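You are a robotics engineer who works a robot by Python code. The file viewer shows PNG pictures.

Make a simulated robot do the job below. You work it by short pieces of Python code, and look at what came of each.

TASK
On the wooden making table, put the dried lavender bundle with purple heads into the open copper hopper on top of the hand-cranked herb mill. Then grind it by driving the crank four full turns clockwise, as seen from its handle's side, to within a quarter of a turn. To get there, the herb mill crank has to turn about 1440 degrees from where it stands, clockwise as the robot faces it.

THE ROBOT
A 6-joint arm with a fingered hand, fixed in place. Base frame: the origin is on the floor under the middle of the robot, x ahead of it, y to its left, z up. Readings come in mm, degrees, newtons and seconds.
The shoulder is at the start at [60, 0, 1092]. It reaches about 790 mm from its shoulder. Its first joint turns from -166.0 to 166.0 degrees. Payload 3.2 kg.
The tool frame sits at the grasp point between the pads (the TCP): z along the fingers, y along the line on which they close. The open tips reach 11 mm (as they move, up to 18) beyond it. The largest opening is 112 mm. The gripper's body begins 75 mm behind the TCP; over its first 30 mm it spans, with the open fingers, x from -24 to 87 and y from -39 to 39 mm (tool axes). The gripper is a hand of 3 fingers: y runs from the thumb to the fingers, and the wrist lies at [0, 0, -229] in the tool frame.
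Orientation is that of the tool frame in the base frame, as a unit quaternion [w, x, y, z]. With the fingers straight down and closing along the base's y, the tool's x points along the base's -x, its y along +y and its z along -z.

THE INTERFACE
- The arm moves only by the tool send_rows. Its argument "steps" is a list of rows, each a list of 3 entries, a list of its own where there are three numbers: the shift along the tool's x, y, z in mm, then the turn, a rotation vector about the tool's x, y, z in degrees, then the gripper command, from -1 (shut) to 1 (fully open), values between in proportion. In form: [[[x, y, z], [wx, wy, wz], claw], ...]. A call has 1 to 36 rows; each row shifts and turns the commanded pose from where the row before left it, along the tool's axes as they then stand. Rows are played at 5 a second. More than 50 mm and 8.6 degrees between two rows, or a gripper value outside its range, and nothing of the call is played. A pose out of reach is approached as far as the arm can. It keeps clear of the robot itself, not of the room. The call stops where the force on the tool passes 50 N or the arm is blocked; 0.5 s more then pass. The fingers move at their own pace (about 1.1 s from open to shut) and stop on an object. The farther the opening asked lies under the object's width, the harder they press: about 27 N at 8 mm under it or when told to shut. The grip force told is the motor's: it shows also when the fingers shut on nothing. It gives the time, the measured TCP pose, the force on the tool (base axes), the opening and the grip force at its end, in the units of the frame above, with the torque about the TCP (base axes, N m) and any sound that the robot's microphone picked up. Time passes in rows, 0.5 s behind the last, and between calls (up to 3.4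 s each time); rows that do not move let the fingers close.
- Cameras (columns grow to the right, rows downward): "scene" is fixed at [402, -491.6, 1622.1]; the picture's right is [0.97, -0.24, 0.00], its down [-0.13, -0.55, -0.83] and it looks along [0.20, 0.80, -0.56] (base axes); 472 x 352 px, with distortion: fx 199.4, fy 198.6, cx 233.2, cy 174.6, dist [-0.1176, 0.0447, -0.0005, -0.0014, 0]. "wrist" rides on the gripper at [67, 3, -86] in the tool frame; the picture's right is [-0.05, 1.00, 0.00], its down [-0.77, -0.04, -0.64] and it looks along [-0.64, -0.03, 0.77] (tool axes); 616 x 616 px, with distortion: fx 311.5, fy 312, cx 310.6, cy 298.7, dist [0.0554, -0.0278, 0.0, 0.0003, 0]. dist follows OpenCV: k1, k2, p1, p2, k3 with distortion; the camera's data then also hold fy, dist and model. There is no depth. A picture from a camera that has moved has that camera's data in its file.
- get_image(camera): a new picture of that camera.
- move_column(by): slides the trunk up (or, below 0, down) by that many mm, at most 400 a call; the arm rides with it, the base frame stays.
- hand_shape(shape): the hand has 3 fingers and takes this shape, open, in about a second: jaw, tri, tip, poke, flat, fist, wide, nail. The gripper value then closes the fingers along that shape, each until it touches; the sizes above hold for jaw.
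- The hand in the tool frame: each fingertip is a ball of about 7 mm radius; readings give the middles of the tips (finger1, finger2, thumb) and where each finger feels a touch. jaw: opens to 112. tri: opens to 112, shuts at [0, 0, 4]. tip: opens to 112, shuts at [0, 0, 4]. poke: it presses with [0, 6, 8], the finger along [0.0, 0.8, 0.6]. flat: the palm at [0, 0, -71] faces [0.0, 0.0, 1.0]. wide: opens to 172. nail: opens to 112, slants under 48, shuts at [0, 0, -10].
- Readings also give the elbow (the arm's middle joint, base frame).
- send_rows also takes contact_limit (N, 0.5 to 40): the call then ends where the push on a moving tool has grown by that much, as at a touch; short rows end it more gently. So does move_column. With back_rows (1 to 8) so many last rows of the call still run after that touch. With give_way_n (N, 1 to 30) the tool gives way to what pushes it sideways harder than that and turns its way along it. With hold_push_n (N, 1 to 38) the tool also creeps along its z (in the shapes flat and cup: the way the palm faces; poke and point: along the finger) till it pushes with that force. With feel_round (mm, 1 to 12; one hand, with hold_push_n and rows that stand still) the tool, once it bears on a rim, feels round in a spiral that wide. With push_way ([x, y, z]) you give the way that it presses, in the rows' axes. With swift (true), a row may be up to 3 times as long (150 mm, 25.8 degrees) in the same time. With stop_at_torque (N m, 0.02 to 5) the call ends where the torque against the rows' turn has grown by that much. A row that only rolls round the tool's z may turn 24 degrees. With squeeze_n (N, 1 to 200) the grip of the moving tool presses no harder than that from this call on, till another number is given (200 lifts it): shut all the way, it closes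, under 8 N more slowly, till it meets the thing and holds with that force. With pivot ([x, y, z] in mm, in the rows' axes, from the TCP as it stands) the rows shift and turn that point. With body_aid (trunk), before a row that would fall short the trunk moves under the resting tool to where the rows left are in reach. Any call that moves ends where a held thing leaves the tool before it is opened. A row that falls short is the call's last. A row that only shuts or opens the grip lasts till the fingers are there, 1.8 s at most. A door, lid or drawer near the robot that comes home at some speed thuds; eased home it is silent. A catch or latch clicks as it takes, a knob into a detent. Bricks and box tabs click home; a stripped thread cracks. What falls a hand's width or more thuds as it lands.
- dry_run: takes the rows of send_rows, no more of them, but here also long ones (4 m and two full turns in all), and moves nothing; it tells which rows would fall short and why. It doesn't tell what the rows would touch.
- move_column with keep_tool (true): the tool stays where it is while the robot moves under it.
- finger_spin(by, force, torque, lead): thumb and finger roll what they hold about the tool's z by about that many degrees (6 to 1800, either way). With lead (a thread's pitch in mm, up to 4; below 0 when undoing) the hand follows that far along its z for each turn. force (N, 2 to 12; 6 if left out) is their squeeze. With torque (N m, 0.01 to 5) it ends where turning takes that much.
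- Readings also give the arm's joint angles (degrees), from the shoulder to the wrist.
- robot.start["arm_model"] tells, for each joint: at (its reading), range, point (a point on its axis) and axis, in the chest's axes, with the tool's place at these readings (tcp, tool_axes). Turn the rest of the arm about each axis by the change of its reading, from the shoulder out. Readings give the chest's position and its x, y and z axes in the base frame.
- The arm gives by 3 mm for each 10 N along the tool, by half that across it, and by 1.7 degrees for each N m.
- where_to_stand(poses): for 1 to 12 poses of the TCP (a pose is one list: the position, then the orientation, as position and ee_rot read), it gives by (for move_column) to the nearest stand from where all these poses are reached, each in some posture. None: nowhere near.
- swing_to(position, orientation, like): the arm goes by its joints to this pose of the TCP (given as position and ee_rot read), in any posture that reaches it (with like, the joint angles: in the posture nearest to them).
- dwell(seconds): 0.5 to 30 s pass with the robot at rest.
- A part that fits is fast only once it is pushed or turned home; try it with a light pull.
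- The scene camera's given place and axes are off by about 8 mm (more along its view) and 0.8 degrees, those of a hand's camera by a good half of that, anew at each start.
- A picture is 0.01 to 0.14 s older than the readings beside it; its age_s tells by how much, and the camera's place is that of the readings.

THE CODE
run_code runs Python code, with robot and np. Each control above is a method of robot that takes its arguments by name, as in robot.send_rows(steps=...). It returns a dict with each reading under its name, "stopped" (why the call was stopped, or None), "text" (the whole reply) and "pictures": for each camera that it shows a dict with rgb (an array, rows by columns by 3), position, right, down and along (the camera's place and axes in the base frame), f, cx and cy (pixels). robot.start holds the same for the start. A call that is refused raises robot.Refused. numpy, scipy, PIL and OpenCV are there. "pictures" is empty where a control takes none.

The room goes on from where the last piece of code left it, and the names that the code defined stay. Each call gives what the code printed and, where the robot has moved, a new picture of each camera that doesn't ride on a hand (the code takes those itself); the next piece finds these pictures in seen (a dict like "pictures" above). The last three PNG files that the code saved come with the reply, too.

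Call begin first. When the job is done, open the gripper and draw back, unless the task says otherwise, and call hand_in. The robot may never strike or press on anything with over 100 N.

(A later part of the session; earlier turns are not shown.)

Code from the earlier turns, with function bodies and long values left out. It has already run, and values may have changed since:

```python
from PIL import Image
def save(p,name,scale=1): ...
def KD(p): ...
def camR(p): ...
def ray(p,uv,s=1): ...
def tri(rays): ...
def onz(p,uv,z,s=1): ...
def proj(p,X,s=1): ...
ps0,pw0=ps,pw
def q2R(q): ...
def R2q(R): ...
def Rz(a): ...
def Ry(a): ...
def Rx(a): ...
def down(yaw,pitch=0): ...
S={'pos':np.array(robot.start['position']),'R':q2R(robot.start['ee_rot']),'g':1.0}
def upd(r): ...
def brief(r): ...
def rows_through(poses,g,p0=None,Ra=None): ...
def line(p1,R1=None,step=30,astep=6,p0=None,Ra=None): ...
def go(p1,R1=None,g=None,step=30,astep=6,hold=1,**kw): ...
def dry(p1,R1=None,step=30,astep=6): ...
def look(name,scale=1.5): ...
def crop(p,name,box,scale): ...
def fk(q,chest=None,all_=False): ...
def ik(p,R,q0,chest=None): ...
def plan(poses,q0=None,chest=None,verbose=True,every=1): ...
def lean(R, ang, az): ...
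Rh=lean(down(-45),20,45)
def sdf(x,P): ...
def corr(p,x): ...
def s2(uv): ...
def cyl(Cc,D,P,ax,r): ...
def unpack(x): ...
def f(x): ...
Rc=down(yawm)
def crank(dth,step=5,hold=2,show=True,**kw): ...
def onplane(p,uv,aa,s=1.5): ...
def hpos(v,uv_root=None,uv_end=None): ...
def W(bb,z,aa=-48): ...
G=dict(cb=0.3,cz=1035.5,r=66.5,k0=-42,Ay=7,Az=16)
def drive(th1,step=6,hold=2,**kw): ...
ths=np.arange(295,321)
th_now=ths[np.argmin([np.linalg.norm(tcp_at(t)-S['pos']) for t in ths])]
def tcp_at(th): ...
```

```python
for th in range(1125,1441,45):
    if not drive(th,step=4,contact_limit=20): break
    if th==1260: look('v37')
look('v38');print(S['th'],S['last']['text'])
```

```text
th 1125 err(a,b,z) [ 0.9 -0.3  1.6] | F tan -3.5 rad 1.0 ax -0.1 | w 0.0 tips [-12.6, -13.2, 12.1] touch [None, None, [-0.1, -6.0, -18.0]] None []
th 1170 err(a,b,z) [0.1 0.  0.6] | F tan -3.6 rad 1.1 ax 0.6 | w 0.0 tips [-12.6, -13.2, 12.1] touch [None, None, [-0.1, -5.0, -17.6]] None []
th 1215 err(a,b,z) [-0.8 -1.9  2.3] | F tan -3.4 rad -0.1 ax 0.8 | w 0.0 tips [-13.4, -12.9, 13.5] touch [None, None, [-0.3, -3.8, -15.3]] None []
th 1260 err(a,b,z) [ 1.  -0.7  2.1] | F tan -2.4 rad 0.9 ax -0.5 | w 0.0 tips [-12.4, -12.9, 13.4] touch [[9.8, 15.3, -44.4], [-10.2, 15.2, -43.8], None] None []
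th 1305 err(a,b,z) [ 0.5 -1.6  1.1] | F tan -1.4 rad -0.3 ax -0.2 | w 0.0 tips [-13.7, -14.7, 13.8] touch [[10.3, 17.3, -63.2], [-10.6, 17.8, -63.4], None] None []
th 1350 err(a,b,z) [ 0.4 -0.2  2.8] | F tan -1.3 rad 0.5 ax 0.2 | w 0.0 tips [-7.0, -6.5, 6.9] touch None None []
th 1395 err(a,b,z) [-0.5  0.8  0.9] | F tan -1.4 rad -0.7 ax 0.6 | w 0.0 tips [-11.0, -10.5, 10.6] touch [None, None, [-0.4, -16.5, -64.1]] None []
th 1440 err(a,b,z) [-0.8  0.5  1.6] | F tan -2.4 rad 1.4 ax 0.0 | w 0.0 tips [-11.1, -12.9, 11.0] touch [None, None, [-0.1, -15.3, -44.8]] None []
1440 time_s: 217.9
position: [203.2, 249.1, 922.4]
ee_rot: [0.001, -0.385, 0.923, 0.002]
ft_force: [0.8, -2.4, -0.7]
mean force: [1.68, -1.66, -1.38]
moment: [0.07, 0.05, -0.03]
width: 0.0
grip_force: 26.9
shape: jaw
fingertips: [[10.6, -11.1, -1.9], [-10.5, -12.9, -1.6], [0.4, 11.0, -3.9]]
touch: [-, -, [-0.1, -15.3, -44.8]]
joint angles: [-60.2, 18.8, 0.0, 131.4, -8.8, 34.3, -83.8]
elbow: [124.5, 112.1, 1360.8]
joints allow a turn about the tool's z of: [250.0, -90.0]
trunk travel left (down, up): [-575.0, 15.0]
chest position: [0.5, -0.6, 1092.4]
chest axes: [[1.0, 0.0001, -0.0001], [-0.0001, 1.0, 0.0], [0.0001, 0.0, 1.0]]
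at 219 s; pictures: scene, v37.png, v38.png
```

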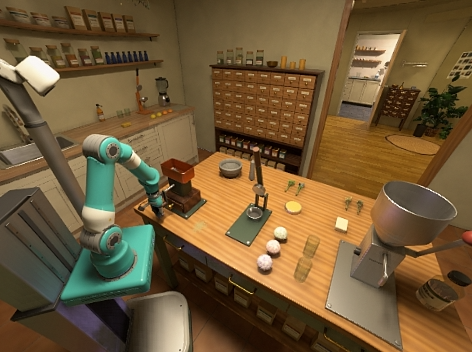

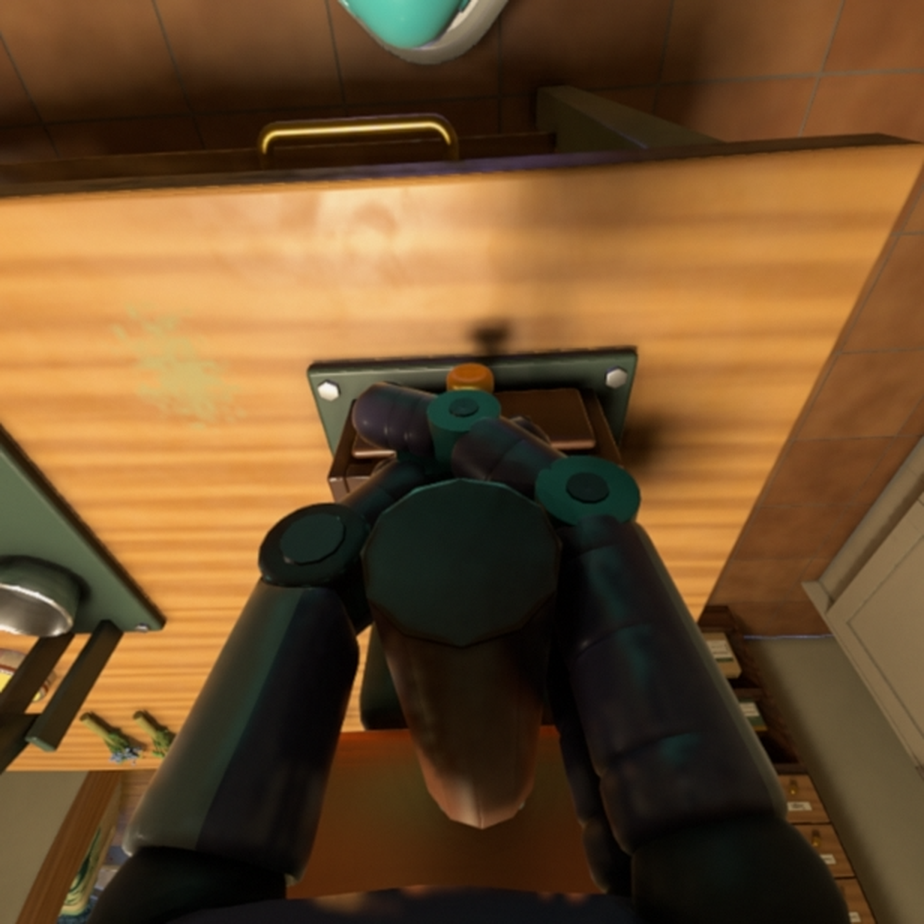

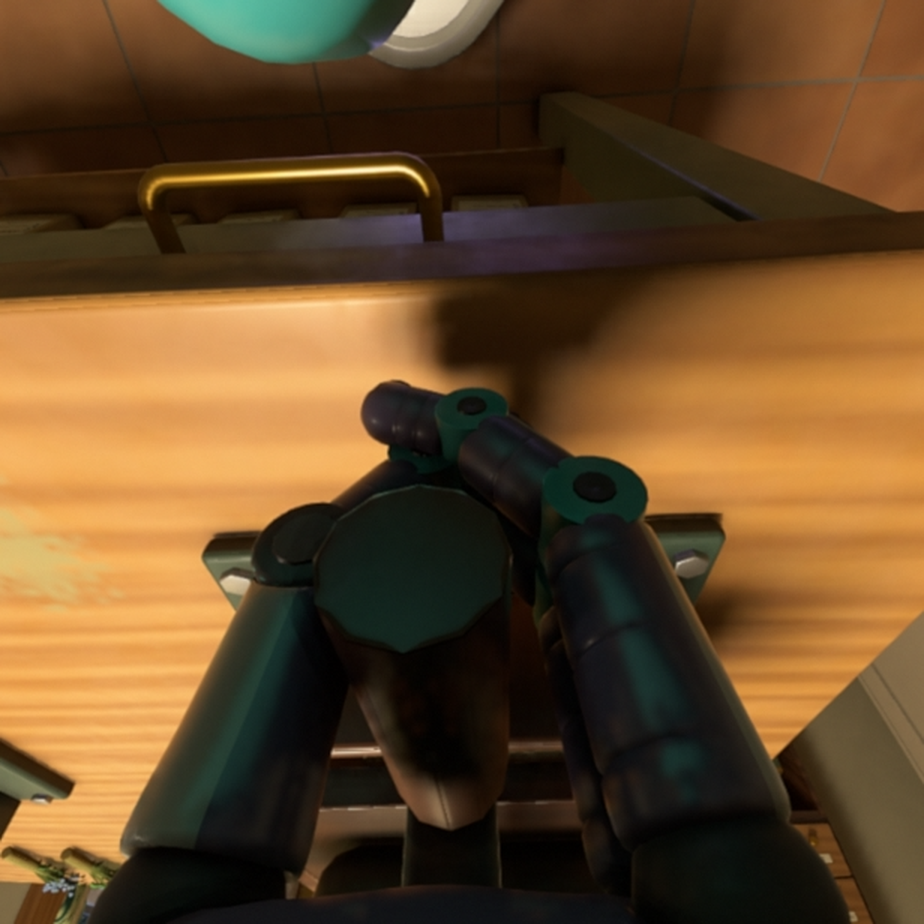

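```python
S['g']=0.1
r=upd(robot.send_rows(steps=[[[0,0,0],[0,0,0],0.1]]*5));brief(r)
r=go(W(0,1010,-60),Rc,step=5,hold=1,contact_limit=5)
if not r['stopped']:
    go(W(0,1125,-70),Rc,step=20,hold=3);look('v39')
    go(W(0,1215,-50),lean(down(0),10,45),step=25,g=1.0)
    go([320,395,1220],Rh,step=25,hold=3);look('v40')
```

```text
t 222.7 pos [203.0, 249.3, 922.7] q [0.001, -0.385, 0.923, -0.001] F [0.4, 0.4, -0.3] M [0.02, 0.02, -0.01] w 61.1 gf 0.1 J [-60.4, 18.8, 0.0, 131.3, -9.2, 34.5, -83.4] stopped None
t 226.8 pos [201.1, 244.5, 1008.5] q [0.001, -0.386, 0.923, -0.001] F [0.1, -0.2, 0.5] M [-0.03, 0.0, 0.03] w 61.1 gf 0.1 J [-60.0, 5.4, 0.0, 125.5, -15.5, 57.1, -90.4] stopped None
t 228.7 pos [196.0, 234.8, 1125.1] q [0.001, -0.385, 0.923, -0.001] F [-0.5, 0.6, -0.5] M [-0.02, -0.01, 0.05] w 61.1 gf 0.0 J [-60.0, -4.6, 0.0, 109.6, -26.4, 89.1, -101.4] stopped None
t 230.8 pos [208.9, 251.4, 1214.6] q [0.058, -0.001, 0.996, 0.064] F [0.3, 0.4, 0.3] M [-0.01, 0.01, -0.02] w 111.7 gf 0.1 J [-61.3, -7.4, 0.0, 93.6, -33.8, 101.5, -60.2] stopped None
t 233.0 pos [320.0, 393.5, 1219.8] q [0.067, 0.376, 0.91, 0.16] F [-1.1, -0.2, 0.6] M [-0.02, -0.03, -0.05] w 111.7 gf 0.1 J [-58.9, 22.7, 0.0, 56.1, -34.8, 98.2, -16.3] stopped None
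at 233 s; pictures: scene, v39.png, v40.png
```

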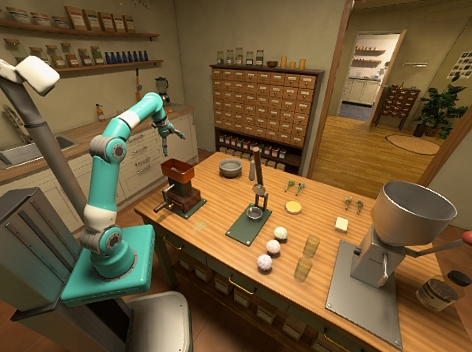

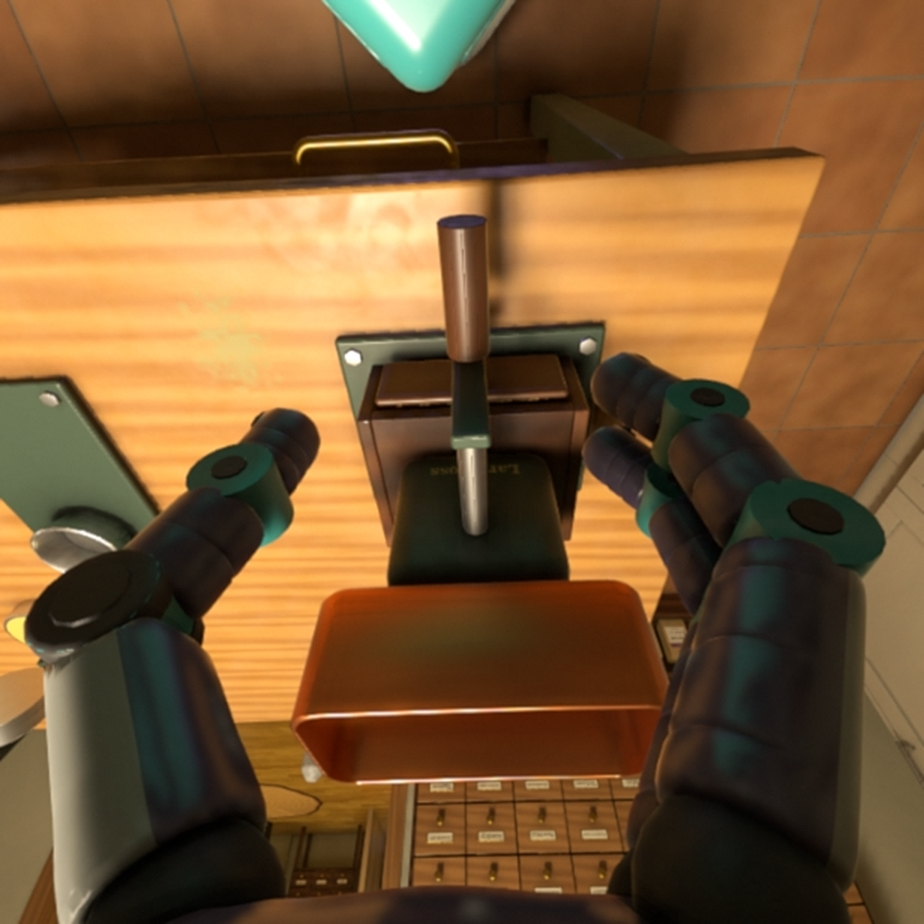

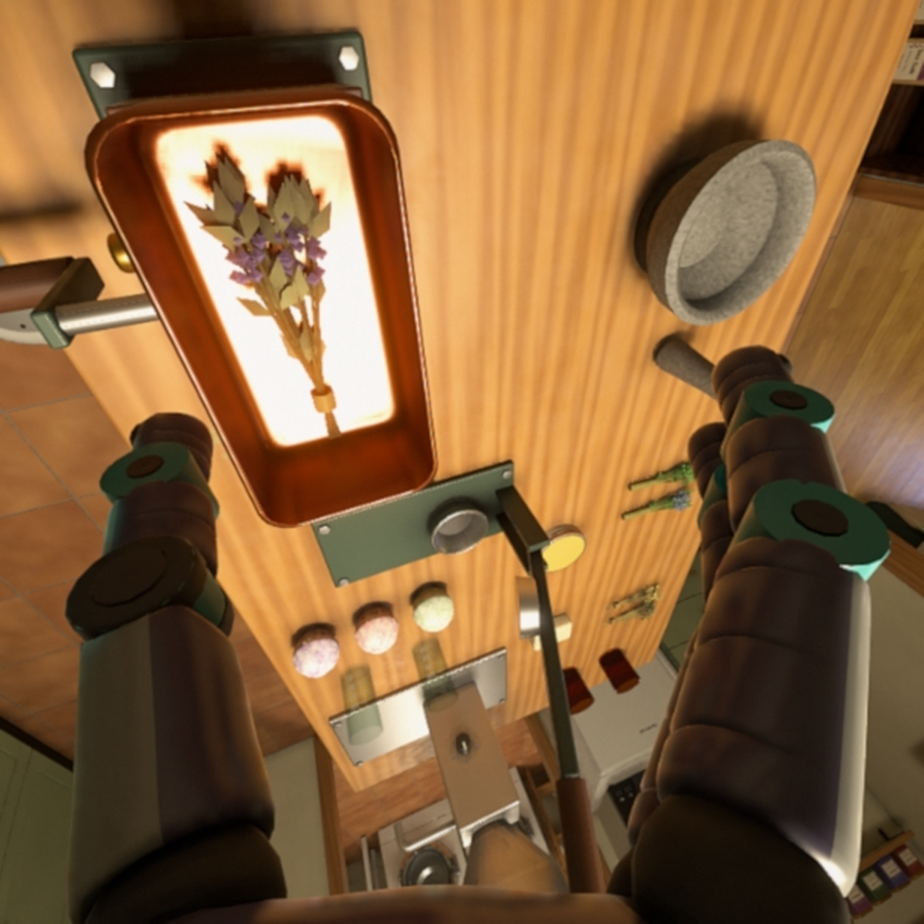

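```python
go([110,270,1270],down(0),step=30,g=1.0,hold=3)
p=robot.get_image(camera='scene')['pictures']['scene']
both=np.vstack([ps0['rgb'][130:352,120:472],p['rgb'][130:352,120:472]])
Image.fromarray(both).resize((352*3,444*3),Image.LANCZOS).save('cmp.png')
look('v41')
```

```text
t 235.5 pos [109.3, 273.5, 1270.0] q [0.001, 0.003, 1.0, 0.0] F [0.0, -0.9, -0.7] M [0.01, -0.02, -0.01] w 111.7 gf 0.0 J [-80.0, 1.2, 0.0, 71.0, -52.5, 137.9, -62.2] stopped None
at 236 s; pictures: scene, cmp.png, v41.png
```

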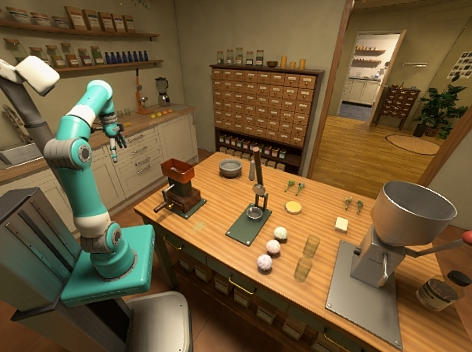

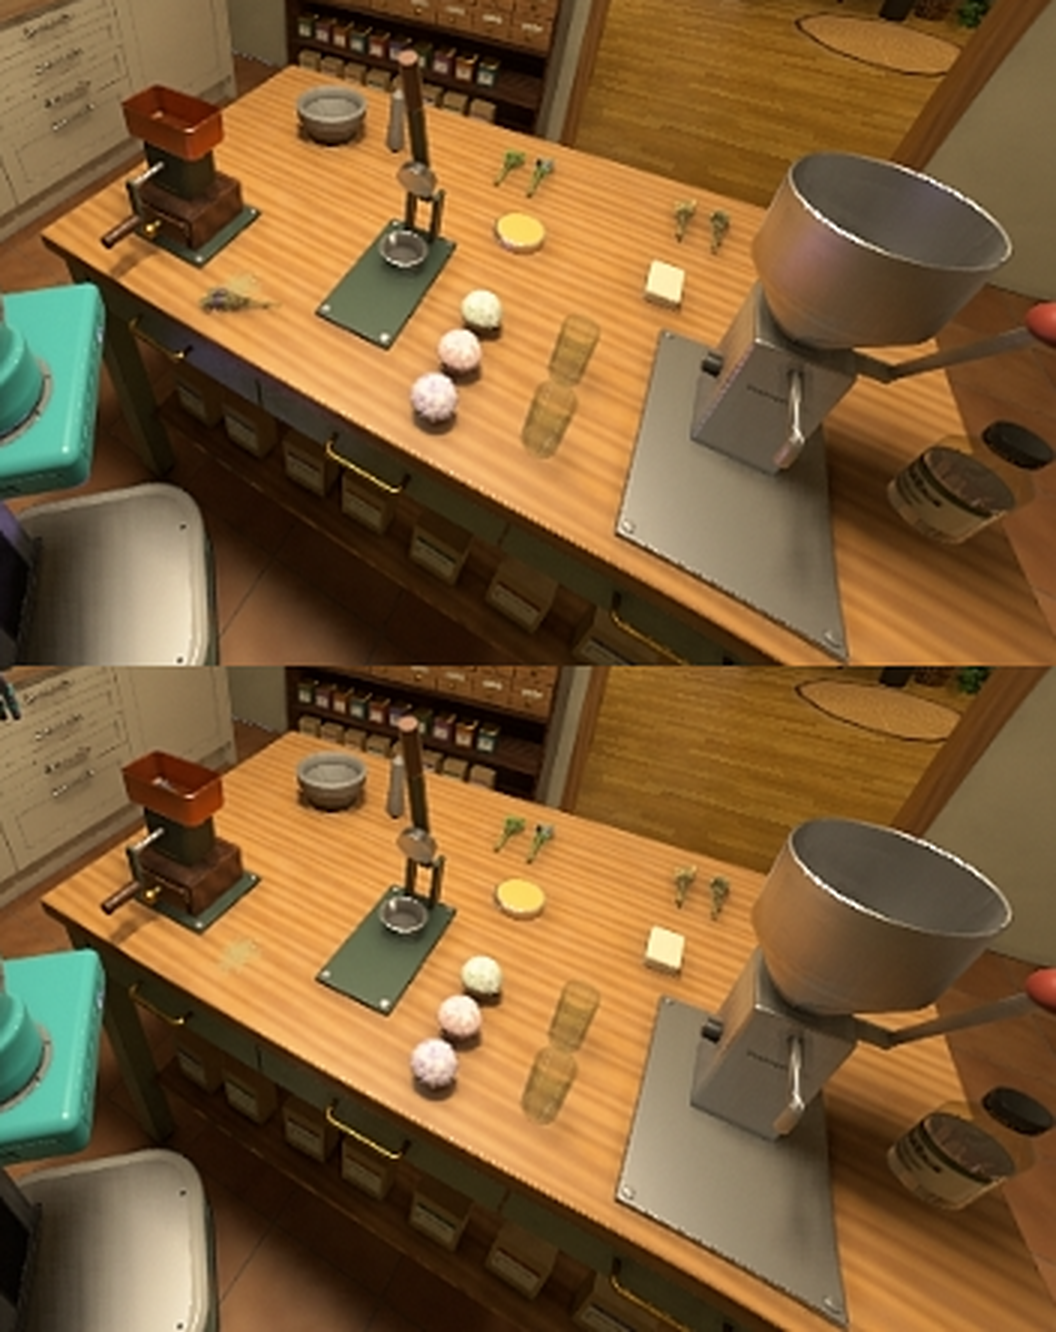

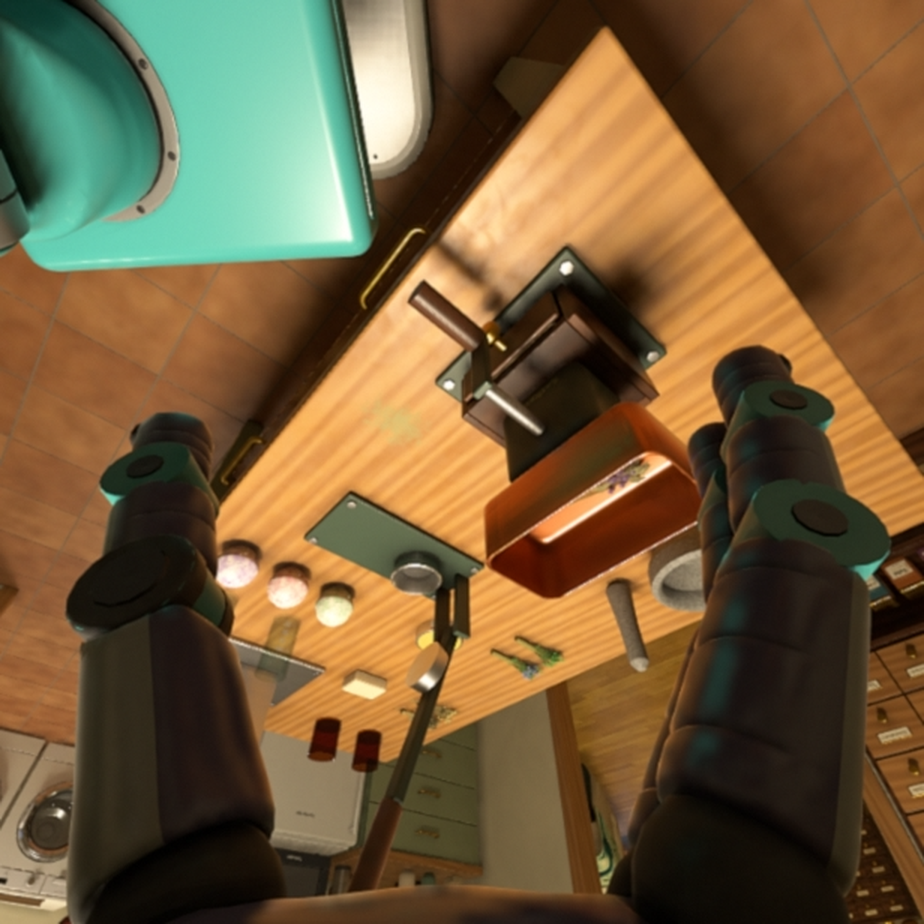

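Request:
hand_in()

```text
Handed in.
```

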